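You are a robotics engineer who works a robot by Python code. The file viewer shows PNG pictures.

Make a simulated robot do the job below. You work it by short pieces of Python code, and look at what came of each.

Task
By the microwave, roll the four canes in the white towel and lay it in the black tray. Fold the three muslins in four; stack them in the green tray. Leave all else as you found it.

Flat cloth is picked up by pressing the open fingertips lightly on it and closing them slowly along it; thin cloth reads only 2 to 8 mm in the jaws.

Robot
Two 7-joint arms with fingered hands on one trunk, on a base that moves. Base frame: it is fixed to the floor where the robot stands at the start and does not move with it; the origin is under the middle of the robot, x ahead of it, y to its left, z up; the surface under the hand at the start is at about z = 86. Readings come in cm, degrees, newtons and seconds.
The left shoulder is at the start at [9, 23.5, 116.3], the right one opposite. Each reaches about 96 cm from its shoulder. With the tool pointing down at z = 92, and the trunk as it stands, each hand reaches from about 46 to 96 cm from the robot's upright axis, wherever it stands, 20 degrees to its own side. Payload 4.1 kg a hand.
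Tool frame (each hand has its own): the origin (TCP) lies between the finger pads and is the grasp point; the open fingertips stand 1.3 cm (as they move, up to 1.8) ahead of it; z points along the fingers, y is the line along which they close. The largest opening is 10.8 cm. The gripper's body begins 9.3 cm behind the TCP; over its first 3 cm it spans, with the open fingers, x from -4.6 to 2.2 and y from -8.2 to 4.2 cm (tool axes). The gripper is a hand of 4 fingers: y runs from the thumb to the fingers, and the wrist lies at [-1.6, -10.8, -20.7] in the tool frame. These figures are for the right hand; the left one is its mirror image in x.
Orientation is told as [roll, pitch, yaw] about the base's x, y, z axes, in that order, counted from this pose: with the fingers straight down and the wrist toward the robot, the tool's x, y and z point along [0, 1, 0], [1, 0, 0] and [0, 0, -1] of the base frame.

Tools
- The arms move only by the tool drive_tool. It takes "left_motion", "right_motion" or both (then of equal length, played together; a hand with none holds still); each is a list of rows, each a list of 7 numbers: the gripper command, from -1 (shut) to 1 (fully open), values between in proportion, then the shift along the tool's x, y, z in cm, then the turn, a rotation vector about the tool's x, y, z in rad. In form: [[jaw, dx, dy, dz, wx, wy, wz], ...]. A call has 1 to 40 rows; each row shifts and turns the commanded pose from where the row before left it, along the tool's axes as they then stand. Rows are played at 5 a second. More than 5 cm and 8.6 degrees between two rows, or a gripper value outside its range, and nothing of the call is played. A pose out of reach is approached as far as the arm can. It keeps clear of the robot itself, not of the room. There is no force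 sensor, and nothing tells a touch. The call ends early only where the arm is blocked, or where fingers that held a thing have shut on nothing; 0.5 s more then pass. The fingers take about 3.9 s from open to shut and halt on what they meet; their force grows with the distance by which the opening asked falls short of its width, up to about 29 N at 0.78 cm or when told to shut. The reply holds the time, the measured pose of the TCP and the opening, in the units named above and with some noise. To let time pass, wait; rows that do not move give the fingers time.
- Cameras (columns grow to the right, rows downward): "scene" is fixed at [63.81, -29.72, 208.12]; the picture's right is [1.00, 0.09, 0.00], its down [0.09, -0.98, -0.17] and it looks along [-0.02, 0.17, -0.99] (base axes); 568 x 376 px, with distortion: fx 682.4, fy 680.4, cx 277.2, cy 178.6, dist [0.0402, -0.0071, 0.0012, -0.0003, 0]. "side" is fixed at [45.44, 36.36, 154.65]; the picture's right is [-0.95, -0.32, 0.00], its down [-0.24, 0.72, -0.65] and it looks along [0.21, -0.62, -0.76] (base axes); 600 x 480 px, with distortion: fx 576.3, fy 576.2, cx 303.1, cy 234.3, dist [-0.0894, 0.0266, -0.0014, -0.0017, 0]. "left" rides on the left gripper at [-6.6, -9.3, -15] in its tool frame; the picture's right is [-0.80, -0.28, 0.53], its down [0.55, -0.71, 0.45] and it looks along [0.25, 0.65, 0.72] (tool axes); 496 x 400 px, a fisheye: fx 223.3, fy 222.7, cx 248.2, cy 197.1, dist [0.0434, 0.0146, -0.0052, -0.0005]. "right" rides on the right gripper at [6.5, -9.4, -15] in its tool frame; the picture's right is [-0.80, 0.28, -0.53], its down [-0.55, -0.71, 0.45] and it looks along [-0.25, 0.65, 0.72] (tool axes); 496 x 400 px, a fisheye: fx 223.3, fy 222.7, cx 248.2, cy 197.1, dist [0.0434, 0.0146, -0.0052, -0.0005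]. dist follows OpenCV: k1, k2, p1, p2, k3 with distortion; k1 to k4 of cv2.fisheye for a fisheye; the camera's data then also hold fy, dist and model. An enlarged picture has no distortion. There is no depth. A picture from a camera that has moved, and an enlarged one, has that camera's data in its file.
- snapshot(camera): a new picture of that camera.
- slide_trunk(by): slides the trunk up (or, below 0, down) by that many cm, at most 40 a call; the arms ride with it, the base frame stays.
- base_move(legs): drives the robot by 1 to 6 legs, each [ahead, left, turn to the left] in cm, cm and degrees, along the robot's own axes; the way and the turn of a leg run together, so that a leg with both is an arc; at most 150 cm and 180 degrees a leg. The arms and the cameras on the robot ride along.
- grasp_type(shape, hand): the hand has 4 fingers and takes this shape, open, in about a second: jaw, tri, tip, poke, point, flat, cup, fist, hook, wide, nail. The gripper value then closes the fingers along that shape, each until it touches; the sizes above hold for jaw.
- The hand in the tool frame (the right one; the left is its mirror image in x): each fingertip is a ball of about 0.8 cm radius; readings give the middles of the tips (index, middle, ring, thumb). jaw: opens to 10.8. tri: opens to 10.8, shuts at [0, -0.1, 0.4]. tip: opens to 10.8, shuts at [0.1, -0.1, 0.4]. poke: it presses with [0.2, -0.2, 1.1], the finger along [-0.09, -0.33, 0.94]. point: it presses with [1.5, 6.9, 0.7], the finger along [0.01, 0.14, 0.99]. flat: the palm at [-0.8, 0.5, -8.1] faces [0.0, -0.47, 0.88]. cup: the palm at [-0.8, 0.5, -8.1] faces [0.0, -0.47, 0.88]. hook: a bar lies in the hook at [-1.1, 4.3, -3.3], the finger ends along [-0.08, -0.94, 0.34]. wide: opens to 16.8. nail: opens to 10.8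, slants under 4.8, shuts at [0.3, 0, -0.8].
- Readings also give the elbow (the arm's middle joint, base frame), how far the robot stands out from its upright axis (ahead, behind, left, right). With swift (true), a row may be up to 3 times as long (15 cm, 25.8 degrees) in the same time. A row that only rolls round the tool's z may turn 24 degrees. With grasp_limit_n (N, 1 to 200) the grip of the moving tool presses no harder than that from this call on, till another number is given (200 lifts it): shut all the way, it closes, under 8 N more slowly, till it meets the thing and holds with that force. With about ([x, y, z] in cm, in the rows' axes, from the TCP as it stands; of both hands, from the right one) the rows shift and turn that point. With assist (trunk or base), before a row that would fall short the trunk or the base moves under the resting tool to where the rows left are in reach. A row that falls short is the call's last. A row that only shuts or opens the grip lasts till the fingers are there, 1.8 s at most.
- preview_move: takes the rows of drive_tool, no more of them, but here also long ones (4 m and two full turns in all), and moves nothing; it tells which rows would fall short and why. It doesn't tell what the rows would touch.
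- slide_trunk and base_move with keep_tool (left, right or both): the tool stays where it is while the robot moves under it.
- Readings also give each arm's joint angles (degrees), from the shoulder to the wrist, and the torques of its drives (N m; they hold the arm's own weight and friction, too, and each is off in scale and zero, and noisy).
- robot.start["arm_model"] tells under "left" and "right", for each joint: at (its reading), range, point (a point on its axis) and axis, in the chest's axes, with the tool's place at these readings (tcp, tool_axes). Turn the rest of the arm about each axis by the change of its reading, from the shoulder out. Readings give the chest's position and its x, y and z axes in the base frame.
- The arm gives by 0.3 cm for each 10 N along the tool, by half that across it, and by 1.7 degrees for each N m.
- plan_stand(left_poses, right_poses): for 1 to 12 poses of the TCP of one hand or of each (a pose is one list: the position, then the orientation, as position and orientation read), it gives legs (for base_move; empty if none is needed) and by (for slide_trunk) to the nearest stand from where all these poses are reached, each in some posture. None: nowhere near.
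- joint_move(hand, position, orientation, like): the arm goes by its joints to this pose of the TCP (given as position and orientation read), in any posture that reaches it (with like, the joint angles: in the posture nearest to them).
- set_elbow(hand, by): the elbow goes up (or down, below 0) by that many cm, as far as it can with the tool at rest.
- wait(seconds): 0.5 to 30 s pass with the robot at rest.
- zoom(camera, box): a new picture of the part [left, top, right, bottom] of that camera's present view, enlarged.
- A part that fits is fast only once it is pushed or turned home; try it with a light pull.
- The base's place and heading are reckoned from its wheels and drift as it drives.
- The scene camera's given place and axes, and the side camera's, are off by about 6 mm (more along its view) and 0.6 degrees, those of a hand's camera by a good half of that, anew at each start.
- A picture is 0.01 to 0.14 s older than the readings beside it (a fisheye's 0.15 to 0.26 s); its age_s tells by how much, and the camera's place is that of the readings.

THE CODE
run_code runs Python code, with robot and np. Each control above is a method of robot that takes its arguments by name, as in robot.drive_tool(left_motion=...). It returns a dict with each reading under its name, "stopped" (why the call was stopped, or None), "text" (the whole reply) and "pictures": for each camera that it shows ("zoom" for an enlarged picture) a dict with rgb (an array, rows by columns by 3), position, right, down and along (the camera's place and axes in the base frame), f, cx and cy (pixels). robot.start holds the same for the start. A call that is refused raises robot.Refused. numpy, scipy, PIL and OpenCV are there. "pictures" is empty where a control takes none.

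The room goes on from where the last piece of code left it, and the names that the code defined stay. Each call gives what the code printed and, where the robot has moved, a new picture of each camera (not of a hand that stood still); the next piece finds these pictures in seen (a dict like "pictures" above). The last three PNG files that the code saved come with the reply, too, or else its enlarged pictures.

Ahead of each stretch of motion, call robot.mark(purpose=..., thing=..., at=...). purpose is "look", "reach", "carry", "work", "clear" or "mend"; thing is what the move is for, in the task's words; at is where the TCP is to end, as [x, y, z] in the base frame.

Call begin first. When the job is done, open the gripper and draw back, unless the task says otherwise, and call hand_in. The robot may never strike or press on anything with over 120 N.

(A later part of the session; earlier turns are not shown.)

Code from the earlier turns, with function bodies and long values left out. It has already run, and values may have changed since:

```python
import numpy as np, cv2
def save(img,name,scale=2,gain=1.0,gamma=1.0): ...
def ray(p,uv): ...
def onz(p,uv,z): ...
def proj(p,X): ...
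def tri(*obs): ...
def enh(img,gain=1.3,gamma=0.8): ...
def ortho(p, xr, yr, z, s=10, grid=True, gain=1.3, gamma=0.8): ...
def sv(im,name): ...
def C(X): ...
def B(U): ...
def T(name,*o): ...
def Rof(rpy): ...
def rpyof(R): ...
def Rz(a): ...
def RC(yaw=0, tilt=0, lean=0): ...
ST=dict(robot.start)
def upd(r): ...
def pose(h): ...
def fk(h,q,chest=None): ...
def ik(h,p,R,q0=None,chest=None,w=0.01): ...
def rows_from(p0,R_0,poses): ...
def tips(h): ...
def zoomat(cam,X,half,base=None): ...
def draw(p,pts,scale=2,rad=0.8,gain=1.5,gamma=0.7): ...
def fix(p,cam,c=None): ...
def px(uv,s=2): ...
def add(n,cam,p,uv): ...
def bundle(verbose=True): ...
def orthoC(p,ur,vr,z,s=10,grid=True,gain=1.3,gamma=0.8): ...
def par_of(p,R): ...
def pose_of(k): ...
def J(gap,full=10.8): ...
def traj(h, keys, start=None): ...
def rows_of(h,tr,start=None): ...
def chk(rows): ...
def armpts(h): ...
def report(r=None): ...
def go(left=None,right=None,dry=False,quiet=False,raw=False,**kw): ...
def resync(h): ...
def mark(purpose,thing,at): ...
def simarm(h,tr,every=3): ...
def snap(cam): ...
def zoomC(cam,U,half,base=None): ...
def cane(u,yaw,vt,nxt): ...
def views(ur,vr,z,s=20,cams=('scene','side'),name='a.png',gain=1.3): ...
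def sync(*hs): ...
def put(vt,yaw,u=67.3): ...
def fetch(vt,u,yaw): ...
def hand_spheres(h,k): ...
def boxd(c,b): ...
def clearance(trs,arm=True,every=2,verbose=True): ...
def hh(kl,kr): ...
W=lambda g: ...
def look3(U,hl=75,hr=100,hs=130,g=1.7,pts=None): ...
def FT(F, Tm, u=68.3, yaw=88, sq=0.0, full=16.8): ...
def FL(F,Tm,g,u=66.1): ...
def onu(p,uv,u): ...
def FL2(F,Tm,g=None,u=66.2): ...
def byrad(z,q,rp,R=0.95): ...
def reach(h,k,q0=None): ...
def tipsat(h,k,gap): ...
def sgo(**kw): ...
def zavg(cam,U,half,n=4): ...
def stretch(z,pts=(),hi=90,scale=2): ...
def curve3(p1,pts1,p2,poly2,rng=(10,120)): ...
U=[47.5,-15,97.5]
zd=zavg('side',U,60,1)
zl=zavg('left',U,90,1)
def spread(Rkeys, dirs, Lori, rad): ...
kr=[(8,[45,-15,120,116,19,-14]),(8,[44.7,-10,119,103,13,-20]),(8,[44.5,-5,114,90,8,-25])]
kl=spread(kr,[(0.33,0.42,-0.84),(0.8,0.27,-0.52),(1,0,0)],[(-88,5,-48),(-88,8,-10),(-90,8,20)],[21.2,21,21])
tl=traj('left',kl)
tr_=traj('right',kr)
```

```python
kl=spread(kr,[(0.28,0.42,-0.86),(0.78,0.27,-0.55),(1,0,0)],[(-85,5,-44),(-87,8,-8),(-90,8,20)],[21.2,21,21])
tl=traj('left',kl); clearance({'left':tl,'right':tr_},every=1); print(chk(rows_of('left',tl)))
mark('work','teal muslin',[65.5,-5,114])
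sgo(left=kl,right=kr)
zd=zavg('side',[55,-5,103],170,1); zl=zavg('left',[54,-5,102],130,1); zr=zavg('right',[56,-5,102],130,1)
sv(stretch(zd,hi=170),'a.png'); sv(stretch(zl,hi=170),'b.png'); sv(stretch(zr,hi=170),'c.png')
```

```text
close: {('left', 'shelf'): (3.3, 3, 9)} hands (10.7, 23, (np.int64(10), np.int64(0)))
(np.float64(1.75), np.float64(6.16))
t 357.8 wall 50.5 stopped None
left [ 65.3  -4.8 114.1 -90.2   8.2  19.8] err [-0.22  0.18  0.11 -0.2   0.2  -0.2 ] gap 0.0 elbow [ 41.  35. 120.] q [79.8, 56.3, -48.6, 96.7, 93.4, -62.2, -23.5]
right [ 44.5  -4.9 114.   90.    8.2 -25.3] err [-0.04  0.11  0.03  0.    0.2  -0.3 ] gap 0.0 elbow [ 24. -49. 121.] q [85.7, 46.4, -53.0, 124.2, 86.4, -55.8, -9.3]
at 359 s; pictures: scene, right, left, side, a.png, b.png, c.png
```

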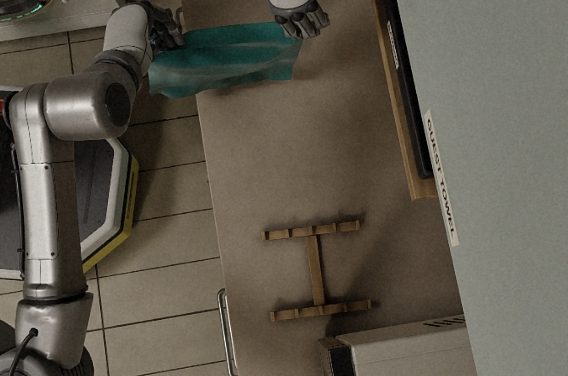

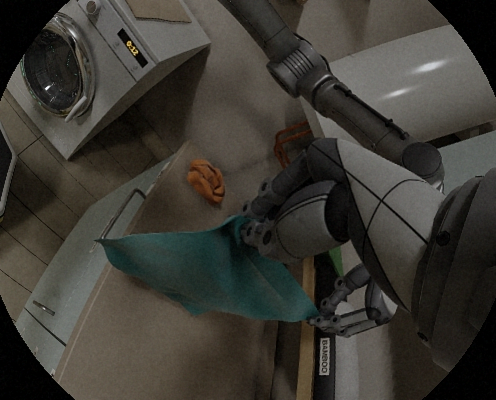

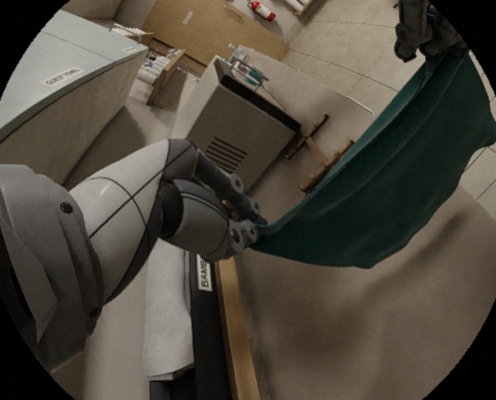

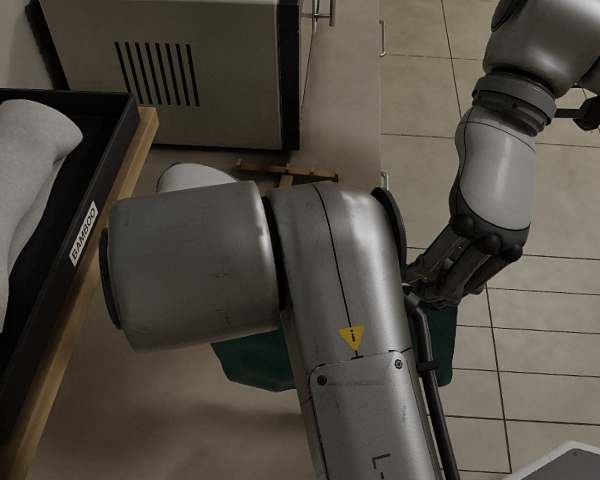

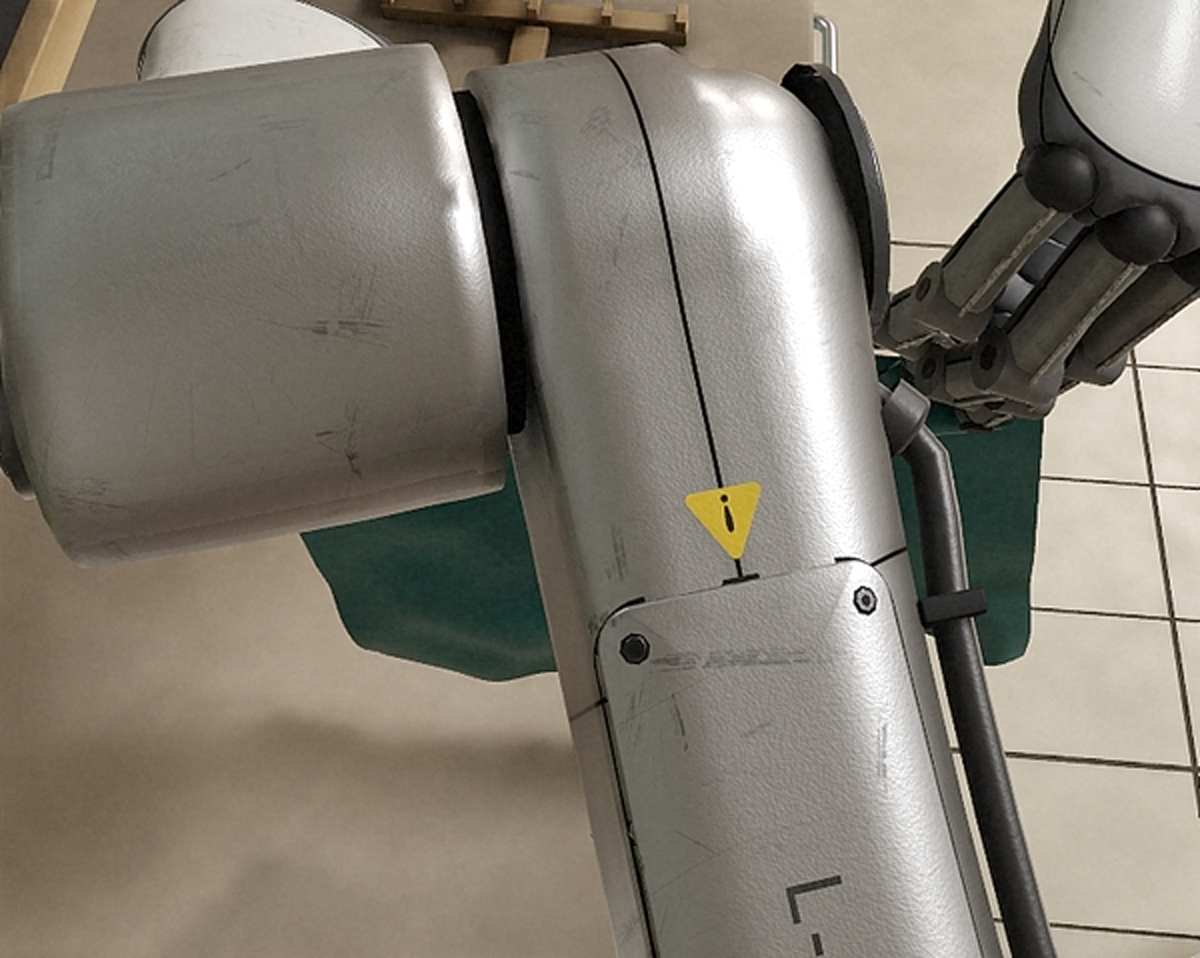

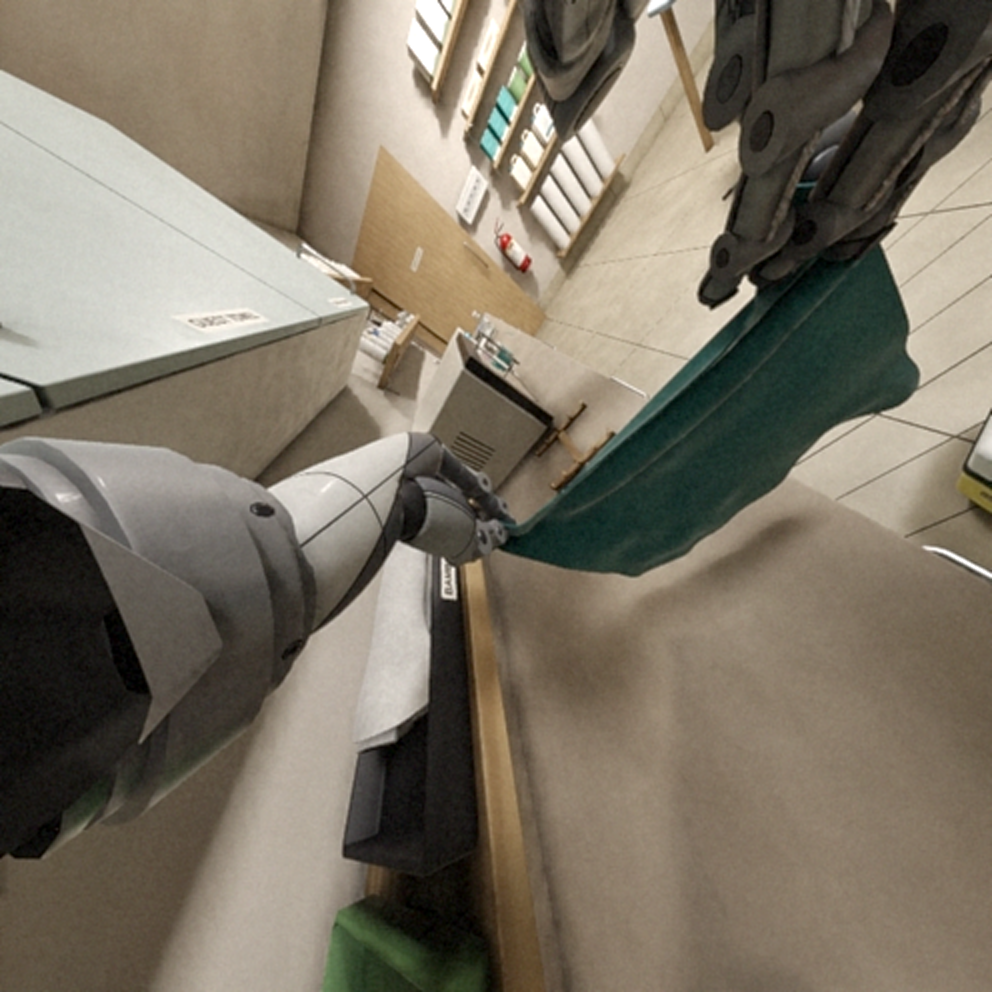

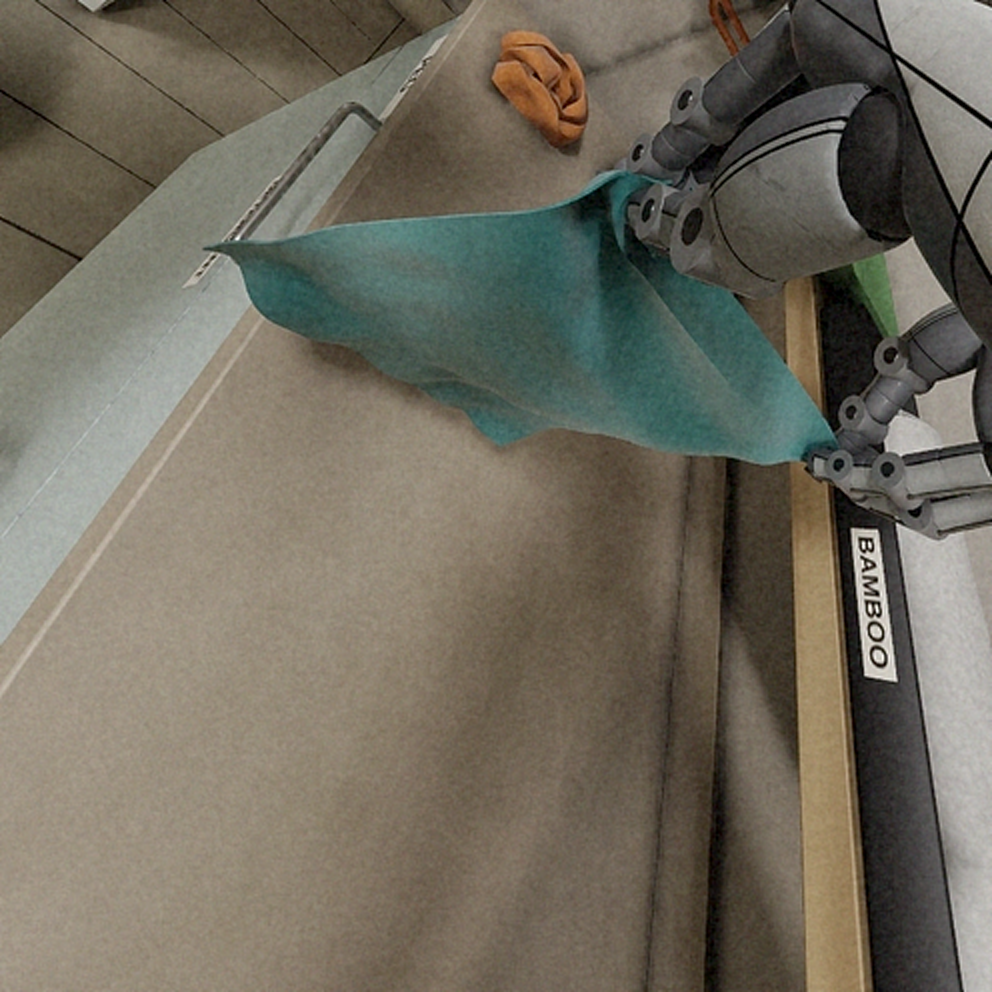

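```python
zs=zavg('scene',[54,-7,100],100,1); sv(stretch(zs,np.vstack([tips('left'),tips('right')]),hi=140),'a.png')
zr=zavg('right',[52,-6,96],80,1); sv(stretch(zr,hi=150),'b.png')
zl=zavg('left',[54,-6,96],75,1); sv(stretch(zl,hi=130),'c.png')
print(ST['left_fingertips'],ST['right_fingertips'])
```

```text
[[-1.23, 1.06, 0.53], [1.03, 0.42, 0.53], [2.71, -0.02, -0.04], [-0.3, 0.39, -0.04]] [[0.98, 1.07, 0.64], [-0.9, 0.38, 0.28], [-2.67, 0.15, -0.05], [0.34, 0.42, -0.12]]
at 362 s; pictures: a.png, b.png, c.png
```

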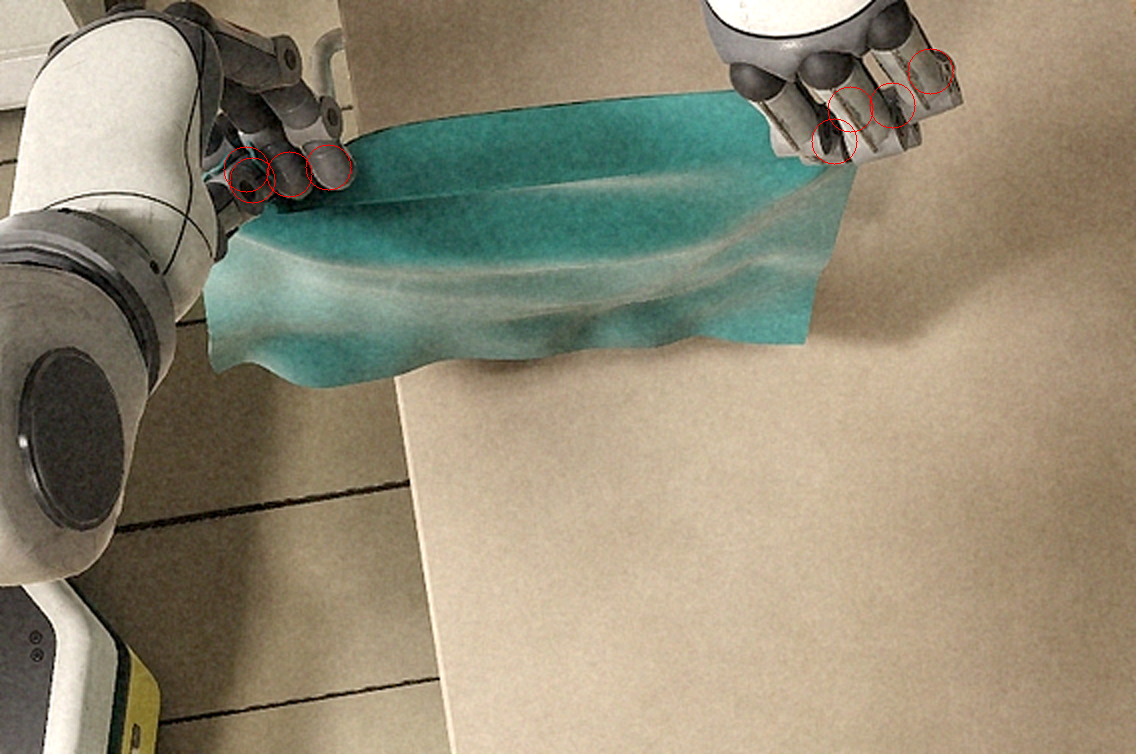

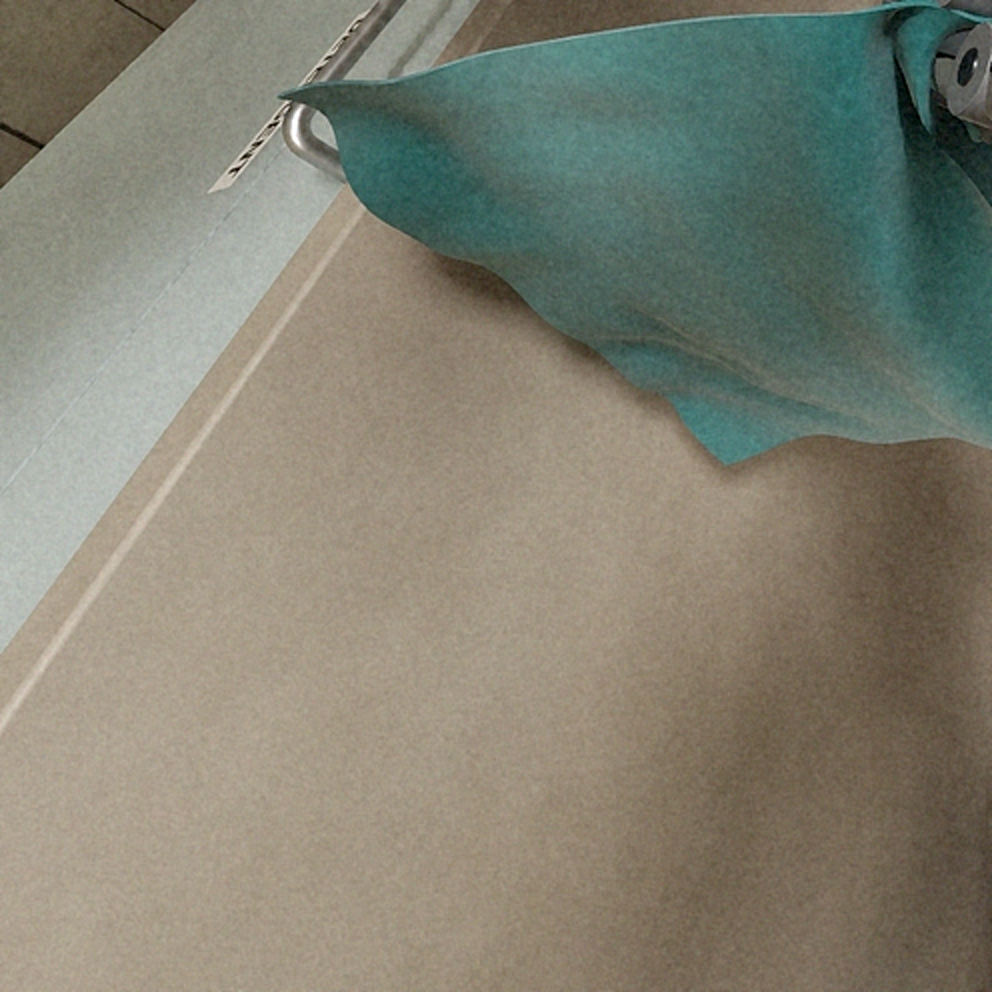

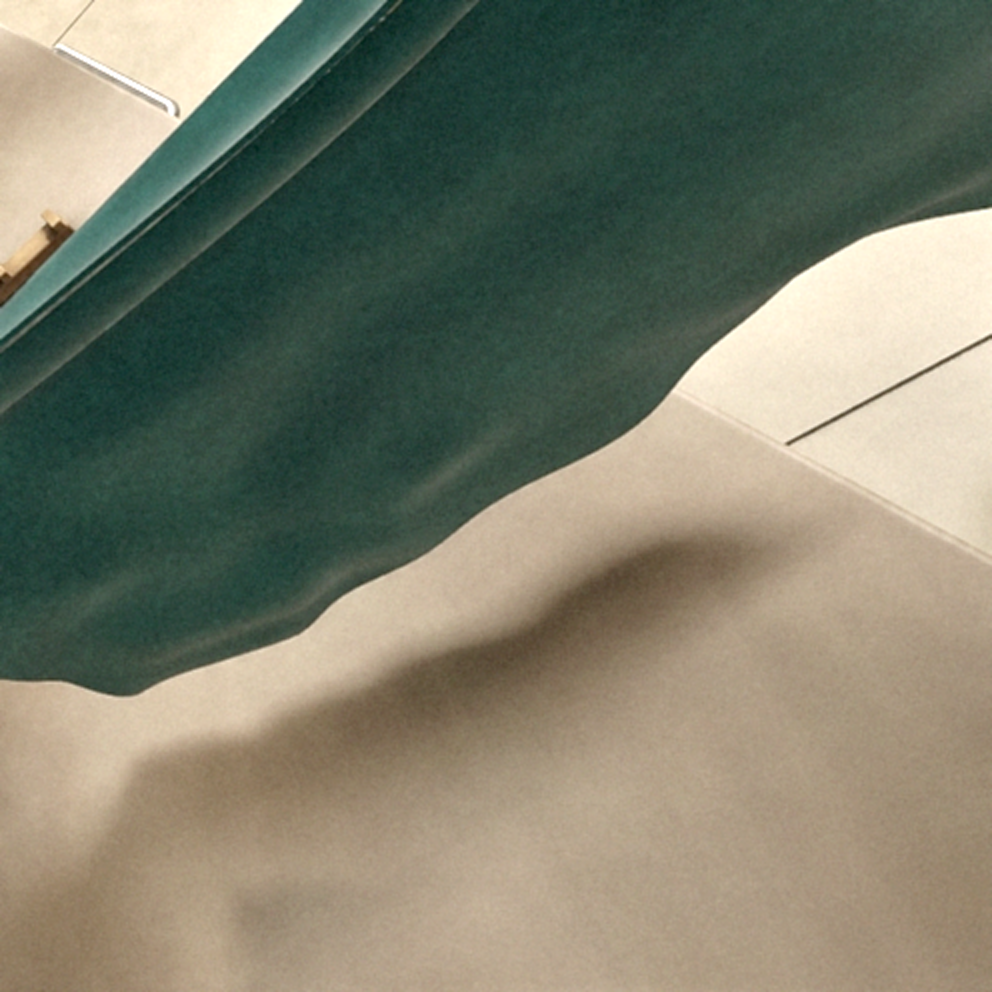

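```python
D_=C(T('D',(zs,px([805,344])),(zr,px([727,464])))); B1=C(T('B1',(zs,px([216,371])),(zr,px([277,98]))))
print(np.linalg.norm(D_-B1))
bot=curve3(zr,[(277,98),(320,108),(345,175),(390,228),(440,252),(490,268),(550,325),(590,345),(635,385),(668,400),(700,440),(727,464)],zs,[(216,371),(250,363),(290,380),(330,388),(400,375),(440,360),(530,357),(590,349),(640,348),(700,336),(750,341),(805,344)],rng=(20,70))
print('len',np.linalg.norm(np.diff(bot,axis=0),axis=1).sum())
print(C(tips('left')).round(1),C(tips('right')).round(1))
zr2=zavg('right',[48,-5,113],70,2); sv(stretch(zr2,hi=130),'b.png')
zl2=zavg('left',[58,-5,113],120,2); sv(stretch(zl2,hi=130),'c.png')
```

```text
D [63.27  9.74 90.21] ctr [63.78 -5.52 90.21] [0.13, 0.13]
B1 [38.86  5.52 93.2 ] ctr [39.06 -3.84 93.2 ] [0.04, 0.04]
24.956780641741435
(277, 98) [39.1 -3.8 93.2] px err 0.9
(320, 108) [39.4 -4.5 95.9] px err 3.7
(345, 175) [41.9 -4.7 93.4] px err 0.1
(390, 228) [48.8 -1.  81.3] px err 0.0
(440, 252) [43.7 -6.7 97.8] px err 0.0
(490, 268) [ 43.5  -7.6 101.1] px err 0.1
(550, 325) [51.2 -5.  92.3] px err 0.1
(590, 345) [51.  -6.  95.5] px err 0.1
(635, 385) [55.5 -5.4 92.7] px err 0.1
(668, 400) [54.9 -6.2 95.6] px err 0.0
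(700, 440) [61.2 -5.3 90.9] px err 0.1
(727, 464) [62.3 -5.9 91.8] px err 0.1
len 75.71481486995224
[[ 64.3  -6.  113.4]
 [ 66.4  -5.3 114. ]
 [ 67.8  -4.7 115. ]
 [ 65.   -5.2 114.1]] [[ 43.8  -3.7 113.2]
 [ 45.4  -4.5 114.2]
 [ 46.8  -4.9 115.2]
 [ 44.1  -4.5 114. ]]
at 362 s; pictures: b.png, c.png
```

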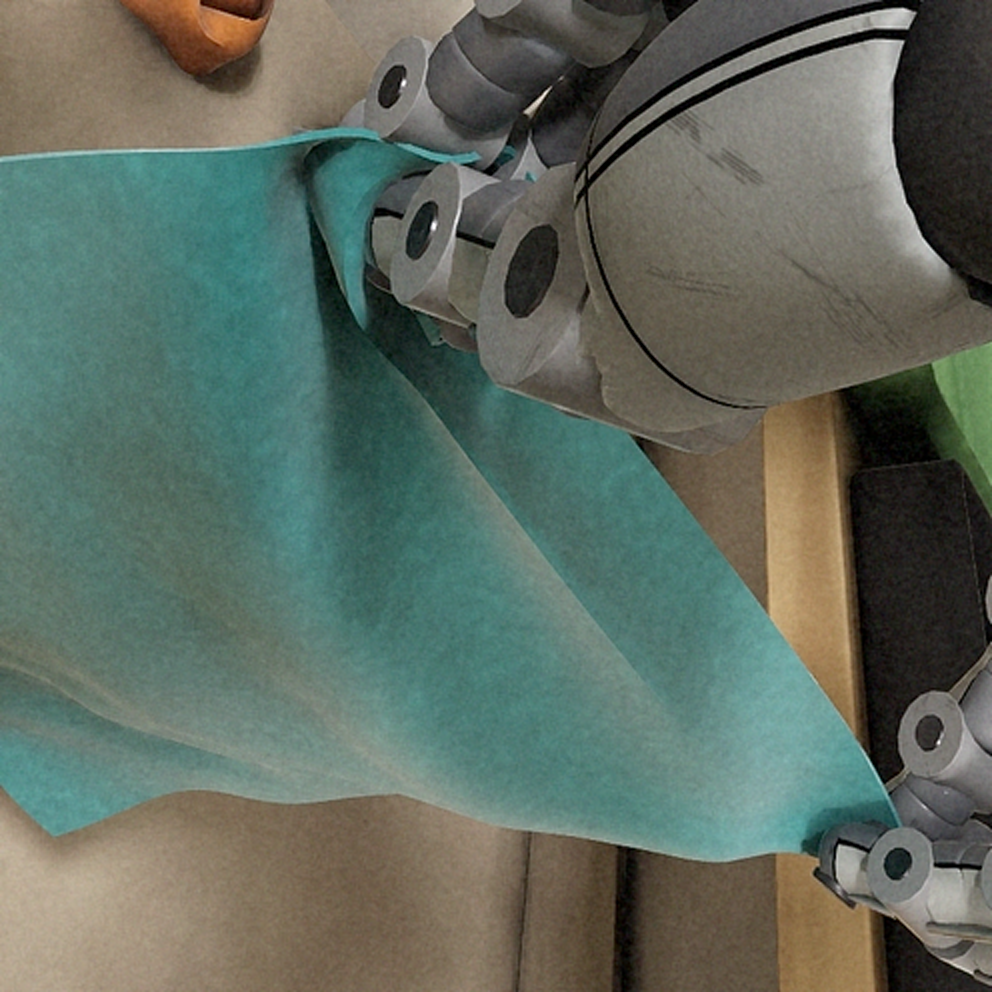

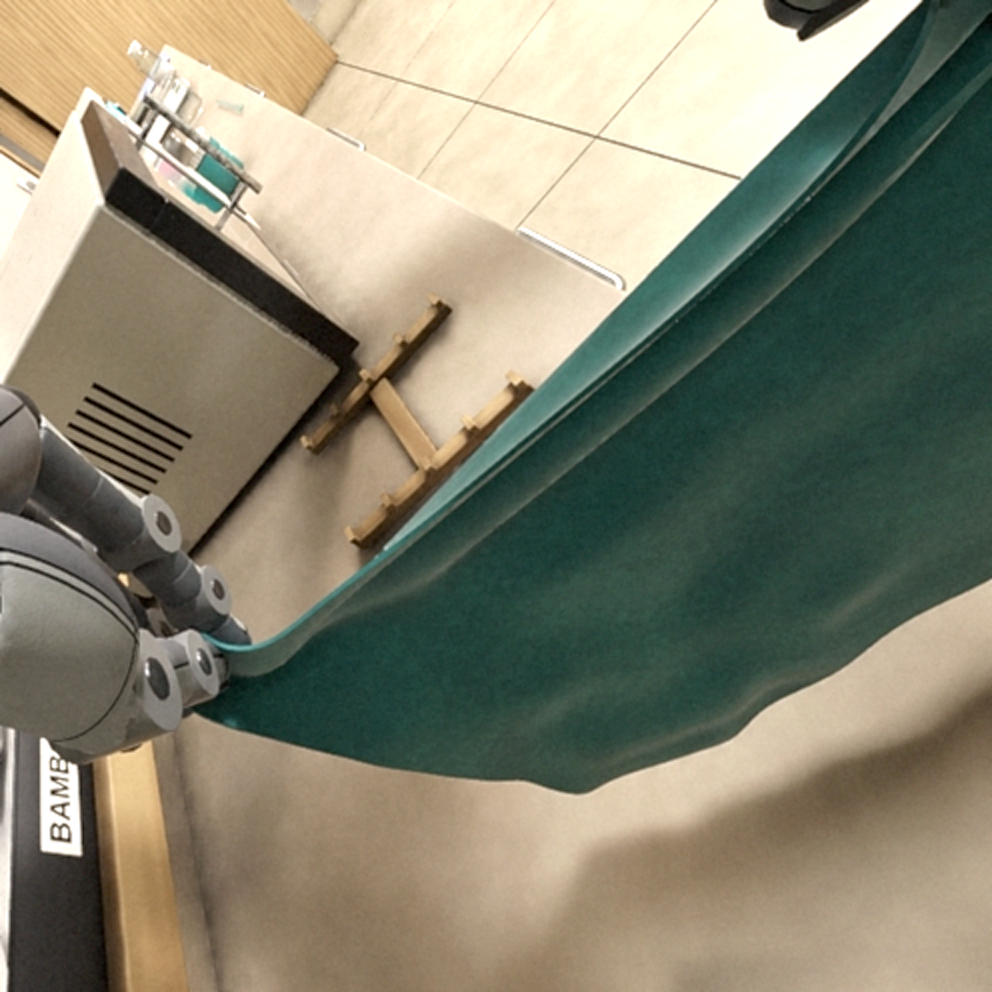

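```python
kl=[(4,[66.8,-6.5,111,-90,3,20]),(4,[66.9,-12,107.5,-90,0,20]),(4,[66.9,-17,103.8,-90,-3,20]),(5,[66.9,-21,99.3,-90,-3,20])]
kr=[(4,[45.2,-6.5,108.7,90,10,-33]),(4,[45.3,-12,105.1,90,12,-36]),(4,[45.3,-17,101.4,90,12,-36]),(5,[45.3,-21,96.9,90,10,-36])]
tl=traj('left',kl); tr_=traj('right',kr)
print(np.linalg.norm(tl[:,:3]-tr_[:,:3],axis=1).round(1))
simarm('left',tl,8); simarm('right',tr_,4); clearance({'left':tl,'right':tr_},every=2)
t_=robot.preview_move(left_motion=rows_of('left',tl),right_motion=rows_of('right',tr_))['text']; print(t_)
if 'every row is in reach' in t_:
    mark('work','teal muslin',[66.9,-21,99.3])
    sgo(left=kl,right=kr)
    zs=zavg('scene',[55,-13,88],110,1); sv(stretch(zs,hi=150),'a.png')
    zd=zavg('side',[55,-12,88],130,1); sv(stretch(zd,hi=150),'b.png')
    zl=zavg('left',[55,-13,88],110,1); sv(stretch(zl,hi=150),'c.png')
```

```text
[21.1 21.3 21.6 21.7 21.7 21.7 21.7 21.7 21.7 21.7 21.7 21.7 21.7 21.7
 21.7 21.7 21.7]
0 [ 66.  -5. 114. -90.   7.  20.] e 0.0 wrist [ 60.   8. 132.] elbow [ 41.  34. 120.] [ 80.  55. -50.  95.  93. -63. -24.]
8 [ 67. -13. 107. -90.  -1.  20.] e 0.0 wrist [ 61.  -3. 127.] elbow [ 43.  25. 118.] [ 83.  42. -59.  86.  84. -63. -22.]
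16 [ 67. -21.  99. -90.  -3.  20.] e 0.0 wrist [ 61. -11. 120.] elbow [ 44.  18. 115.] [ 83.  30. -64.  76.  77. -59. -21.]
0 [ 45.  -5. 113.  90.   8. -26.] e 0.0 wrist [ 37. -19. 131.] elbow [ 24. -49. 121.] [ 84.  47. -54. 124.  85. -55. -10.]
4 [ 45.  -7. 108.  90.  11. -34.] e 0.0 wrist [ 35. -21. 123.] elbow [ 22. -52. 114.] [ 72.  48. -55. 131.  67. -50. -10.]
8 [ 45. -13. 104.  90.  12. -36.] e 0.0 wrist [ 34. -28. 119.] elbow [ 16. -56. 112.] [ 64.  56. -54. 133.  67. -43. -18.]
12 [ 45. -18. 100.  90.  12. -36.] e 0.0 wrist [ 34. -32. 115.] elbow [ 12. -58. 111.] [ 59.  62. -55. 132.  72. -37. -27.]
16 [ 45. -21.  97.  90.  10. -36.] e 0.0 wrist [ 34. -35. 112.] elbow [ 10. -59. 111.] [ 56.  65. -57. 131.  74. -35. -34.]
close: {} hands (10.9, 0, (np.int64(10), np.int64(0)))
every row is in reach
left fingertips at the last pose, as now bent (base frame): [[69.2, -5.7, 98.5], [71.1, -4.7, 99.2], [72.3, -4.0, 100.3], [69.7, -5.0, 99.4]]
right fingertips at the last pose, as now bent (base frame): [[48.1, -8.6, 96.0], [49.7, -9.2, 97.2], [51.0, -9.3, 98.5], [48.4, -9.3, 96.8]]
t 365.5 wall 25.9 stopped None
left [ 66.6 -21.   99.5 -90.2  -2.8  19.8] err [-0.31 -0.03  0.16 -0.2   0.2  -0.2 ] gap 0.0 elbow [ 44.  19. 116.] q [83.5, 31.2, -64.6, 78.2, 77.9, -58.5, -19.2]
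right [ 45.3 -21.   97.   89.9  10.3 -36.3] err [ 0.03 -0.01  0.11 -0.1   0.3  -0.3 ] gap 0.0 elbow [ 10. -60. 111.] q [58.3, 65.7, -59.1, 131.5, 72.3, -33.4, -31.5]
at 366 s; pictures: scene, right, left, side, a.png, b.png, c.png
```

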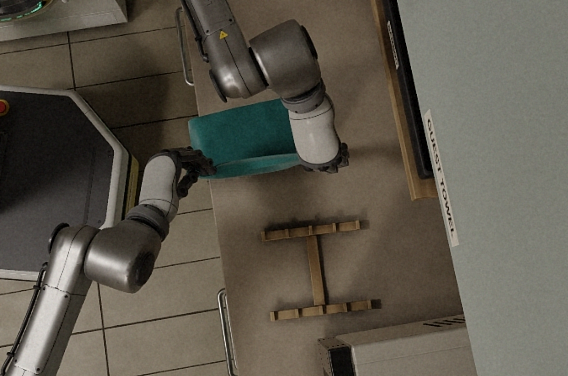

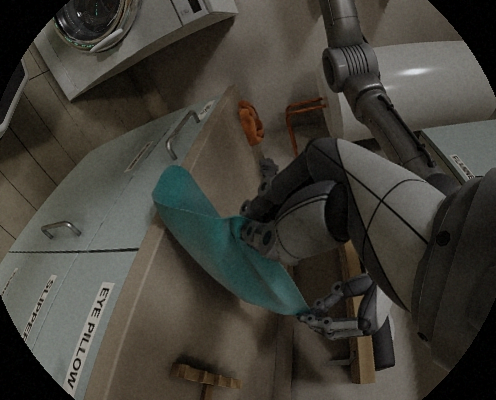

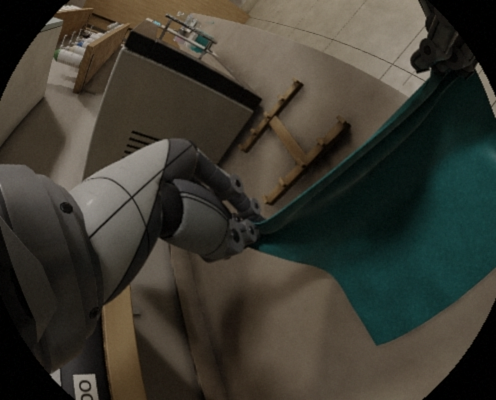

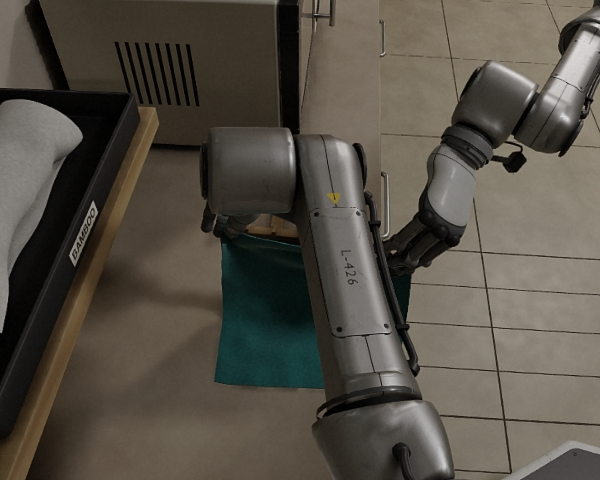

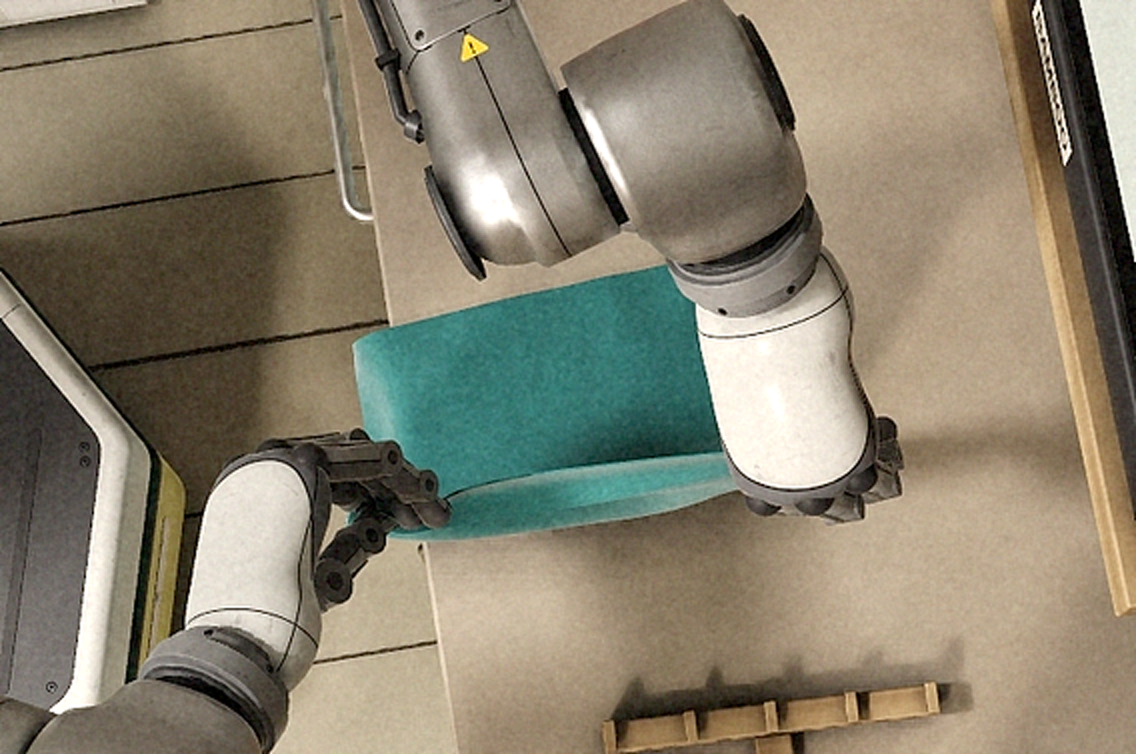

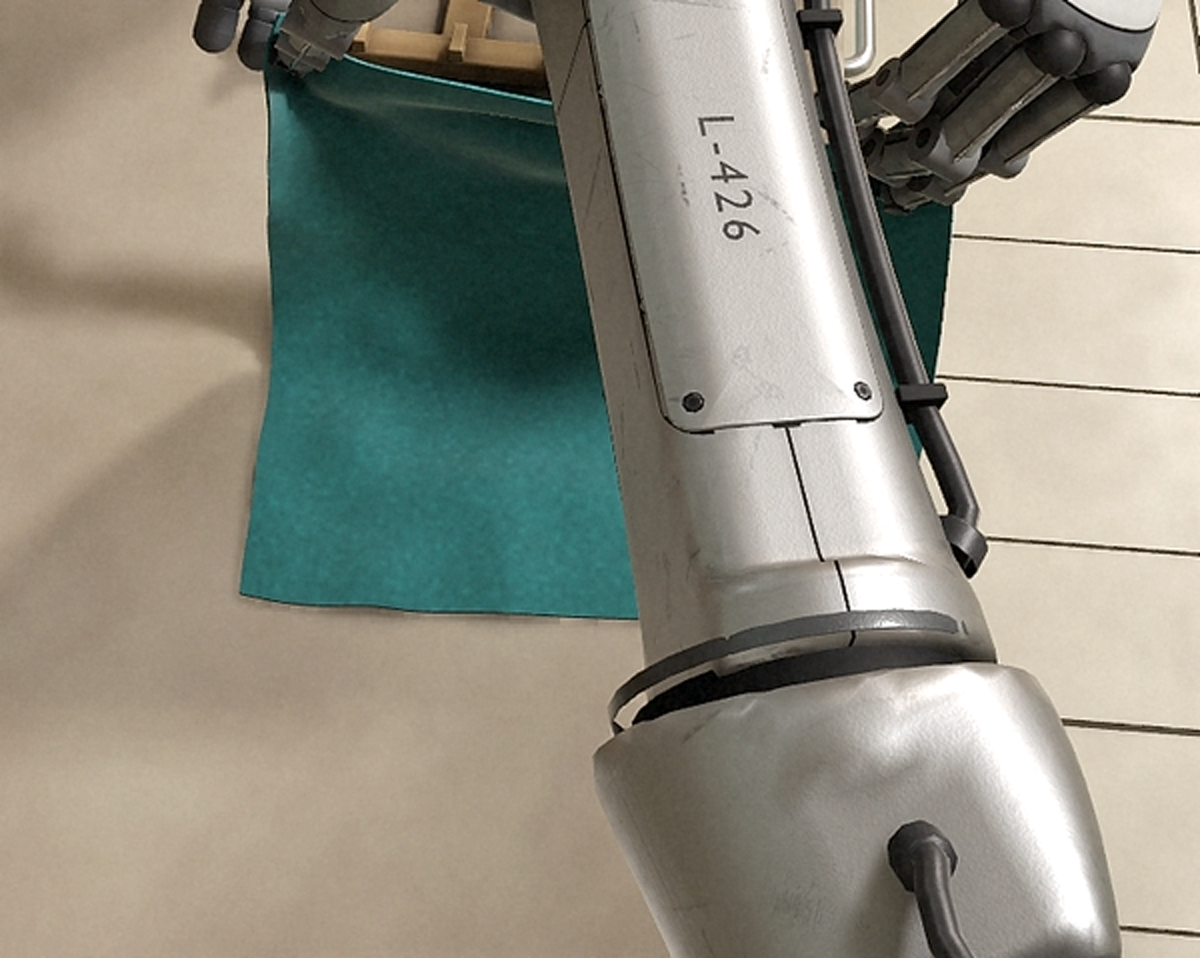

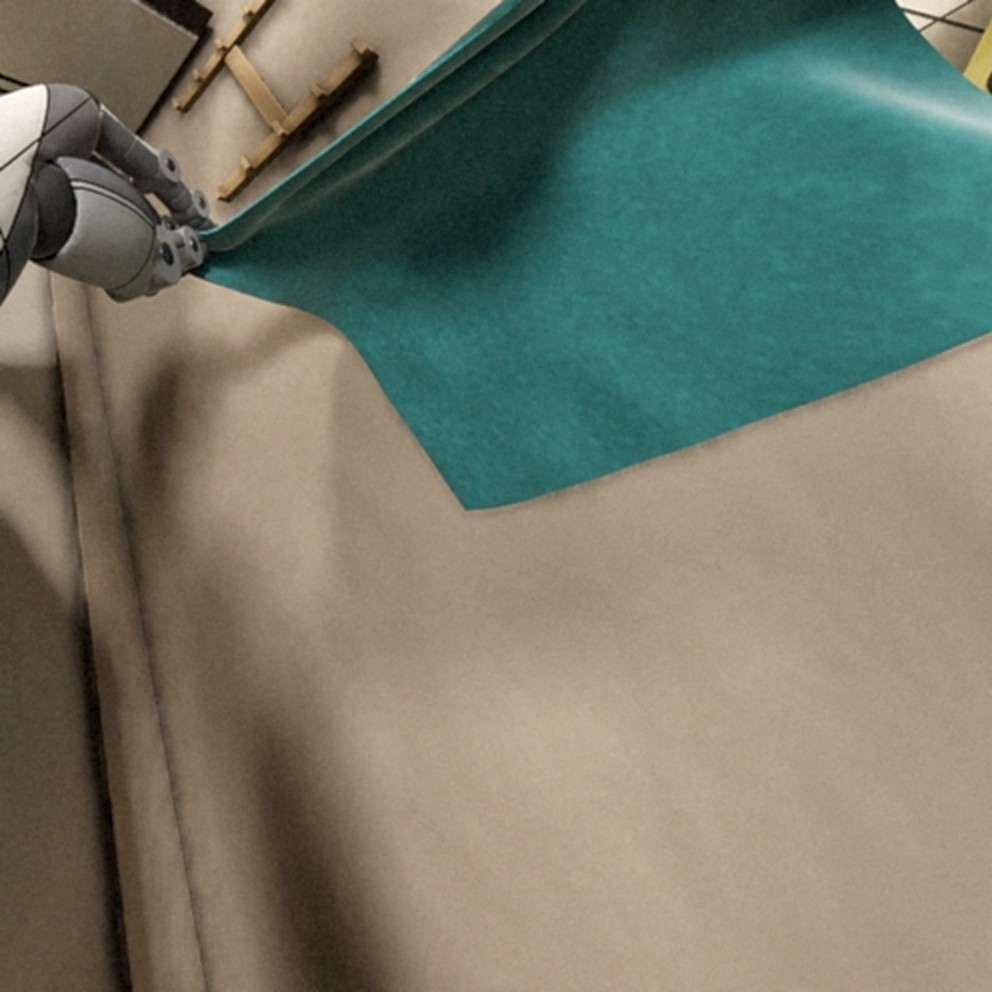

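```python
D_=C(T('D',(zd,px([240,594])),(zl,px([466,510]))))
for uv in [(390,326),(480,303),(570,284),(665,265)]: print('bottom edge',C(onz(zs,px(uv),86.1)).round(2))
for uv in [(240,594),(260,450),(272,370)]: print('far edge',C(onz(zd,px(uv),86.1)).round(2))
print('counter edge',[C(onz(zs,px(uv),85.9)).round(2) for uv in [(385,310),(428,545),(450,700)]])
zr=zavg('right',[44,-13,88],75,2); sv(stretch(zr,hi=140),'b.png')
zs2=zavg('scene',[45,-14,88],45,2); sv(stretch(zs2,hi=150),'a.png')
```

```text
D [67.2   8.96 85.7 ] ctr [67.41 -7.21 85.7 ] [0.11, 0.11]
bottom edge [[45.91 -8.16 86.1 ]]
bottom edge [[50.9  -7.66 86.1 ]]
bottom edge [[55.88 -7.38 86.1 ]]
bottom edge [[61.15 -7.14 86.1 ]]
far edge [[67.43 -7.08 86.1 ]]
far edge [[ 67.8  -12.88  86.1 ]]
far edge [[ 67.98 -16.37  86.1 ]]
counter edge [array([[45.75, -7.17, 85.9 ]]), array([[ 46.23, -20.37,  85.9 ]]), array([[ 46.21, -28.77,  85.9 ]])]
at 366 s; pictures: b.png, a.png
```

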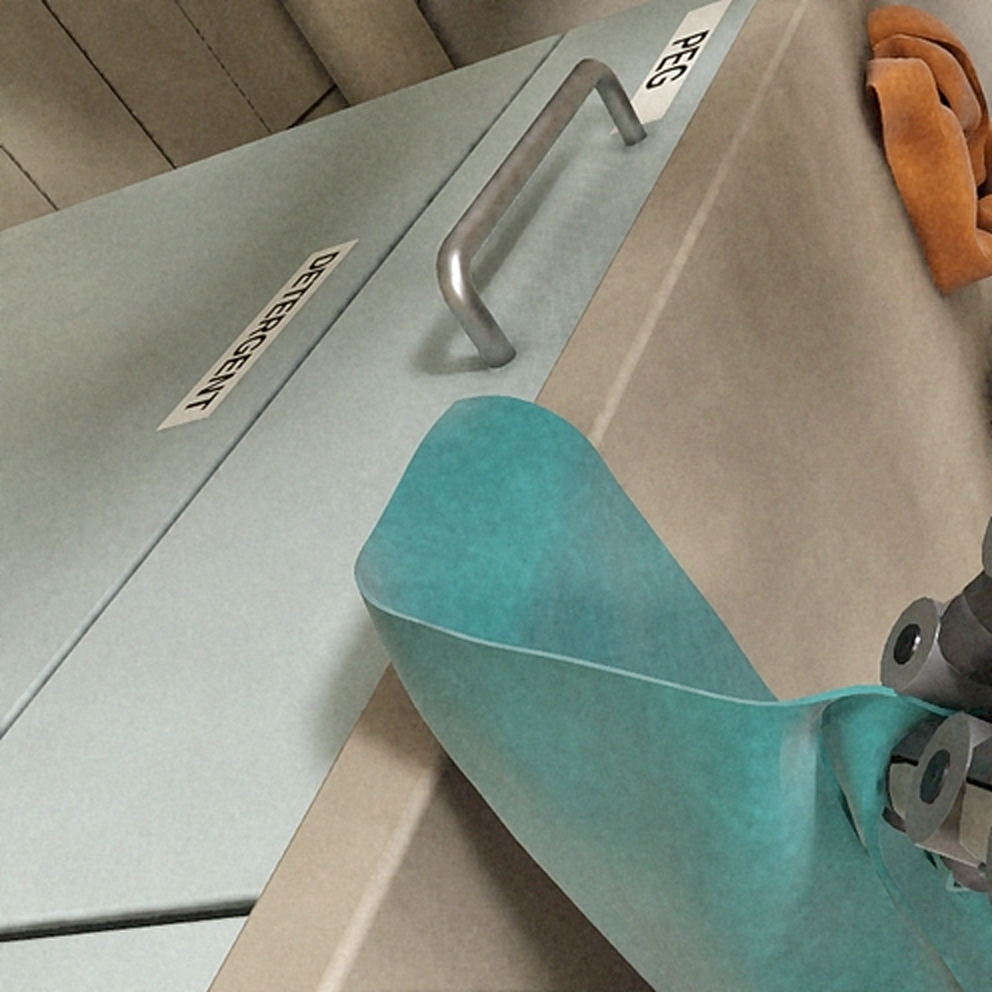

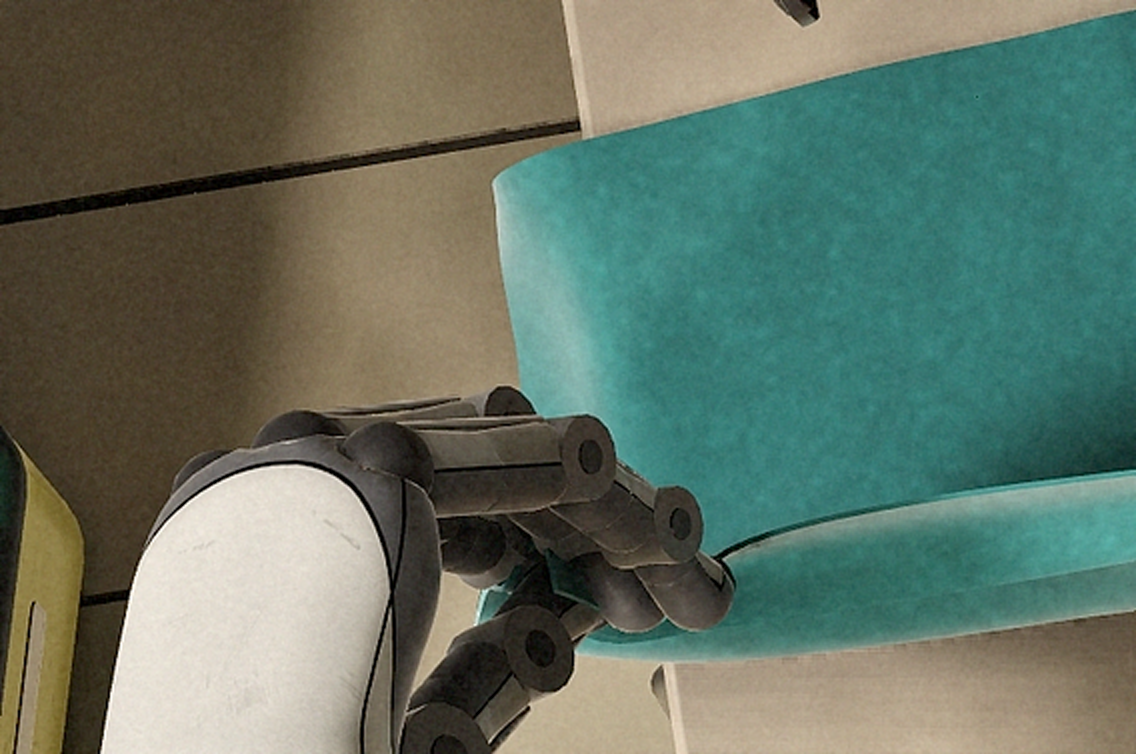

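```python
kl=[(4,[66.7,-18.3,97.8,-90,3,20]),(4,[66.6,-14.3,94.6,-90,13,20]),(4,[66.5,-11,91.2,-90,22,20]),(4,[66.4,-9.0,88.3,-90,28,20])]
kr=[(4,[45.25,-19.3,95.7,90,3,-36]),(4,[45.2,-16.2,93.1,90,-8,-36]),(4,[45.15,-13.6,90.3,90,-18,-36]),(4,[45.1,-11.9,88.0,90,-25,-36])]
tl=traj('left',kl); tr_=traj('right',kr)
print(np.linalg.norm(tl[:,:3]-tr_[:,:3],axis=1).round(1))
simarm('left',tl,8); simarm('right',tr_,8); clearance({'left':tl,'right':tr_},every=2)
t_=robot.preview_move(left_motion=rows_of('left',tl),right_motion=rows_of('right',tr_))['text']; print(t_)
if 'every row is in reach' in t_:
    mark('work','teal muslin',[66.4,-9,88.3])
    sgo(left=kl,right=kr)
    zs=zavg('scene',[55,-13,87],90,1); sv(stretch(zs,hi=150),'a.png')
    zr=zavg('right',[50,-12,87],120,1); sv(stretch(zr,hi=150),'b.png')
    zl=zavg('left',[60,-11,87],120,1); sv(stretch(zl,hi=150),'c.png')
```

```text
[21.7 21.7 21.6 21.6 21.6 21.5 21.5 21.5 21.5 21.5 21.5 21.5 21.5 21.5
 21.5 21.5]
0 [ 67. -21.  99. -90.  -2.  20.] e 0.0 wrist [ 61. -11. 120.] elbow [ 44.  18. 115.] [ 83.  31. -65.  77.  78. -58. -20.]
8 [ 67. -13.  94. -90.  15.  20.] e 0.0 wrist [ 61.   2. 110.] elbow [ 41.  30. 107.] [ 65.  44. -57.  92.  76. -40. -23.]
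15 [ 66.  -9.  88. -90.  28.  20.] e 0.0 wrist [ 61.  10. 101.] elbow [ 38.  35. 101.] [ 52.  46. -50.  93.  88. -29. -40.]
0 [ 45. -21.  97.  90.   9. -36.] e 0.0 wrist [ 34. -34. 112.] elbow [ 11. -59. 111.] [ 59.  65. -60. 131.  72. -34. -32.]
8 [ 45. -15.  92.  90. -11. -36.] e 0.0 wrist [ 34. -23. 112.] elbow [ 19. -53. 109.] [ 65.  50. -69. 131.  52. -57. -20.]
15 [ 45. -12.  88.  90. -25. -36.] e 0.0 wrist [ 34. -14. 109.] elbow [ 24. -47. 108.] [ 69.  38. -78. 127.  44. -71. -16.]
close: {} hands (12.4, 0, (np.int64(10), np.int64(0)))
every row is in reach
left fingertips at the last pose, as now bent (base frame): [[65.9, 5.5, 88.1], [67.8, 6.8, 88.4], [68.9, 8.0, 89.2], [66.3, 6.5, 88.6]]
right fingertips at the last pose, as now bent (base frame): [[45.9, -0.5, 86.5], [47.3, -0.3, 88.1], [48.5, 0.4, 89.4], [46.1, -0.6, 87.6]]
t 369.4 wall 25.6 stopped None
left [ 66.2  -8.9  88.4 -90.   28.1  20. ] err [-0.21  0.07  0.13  0.    0.1  -0.  ] gap 0.0 elbow [ 37.  36. 102.] q [52.3, 47.8, -52.2, 94.7, 87.4, -26.8, -38.5]
right [ 45.1 -11.8  88.1  90.  -24.8 -36.2] err [-0.    0.09  0.08  0.    0.2  -0.2 ] gap 0.0 elbow [ 24. -47. 108.] q [68.8, 38.4, -77.9, 127.7, 43.3, -71.8, -15.4]
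at 370 s; pictures: scene, right, left, side, a.png, b.png, c.png
```

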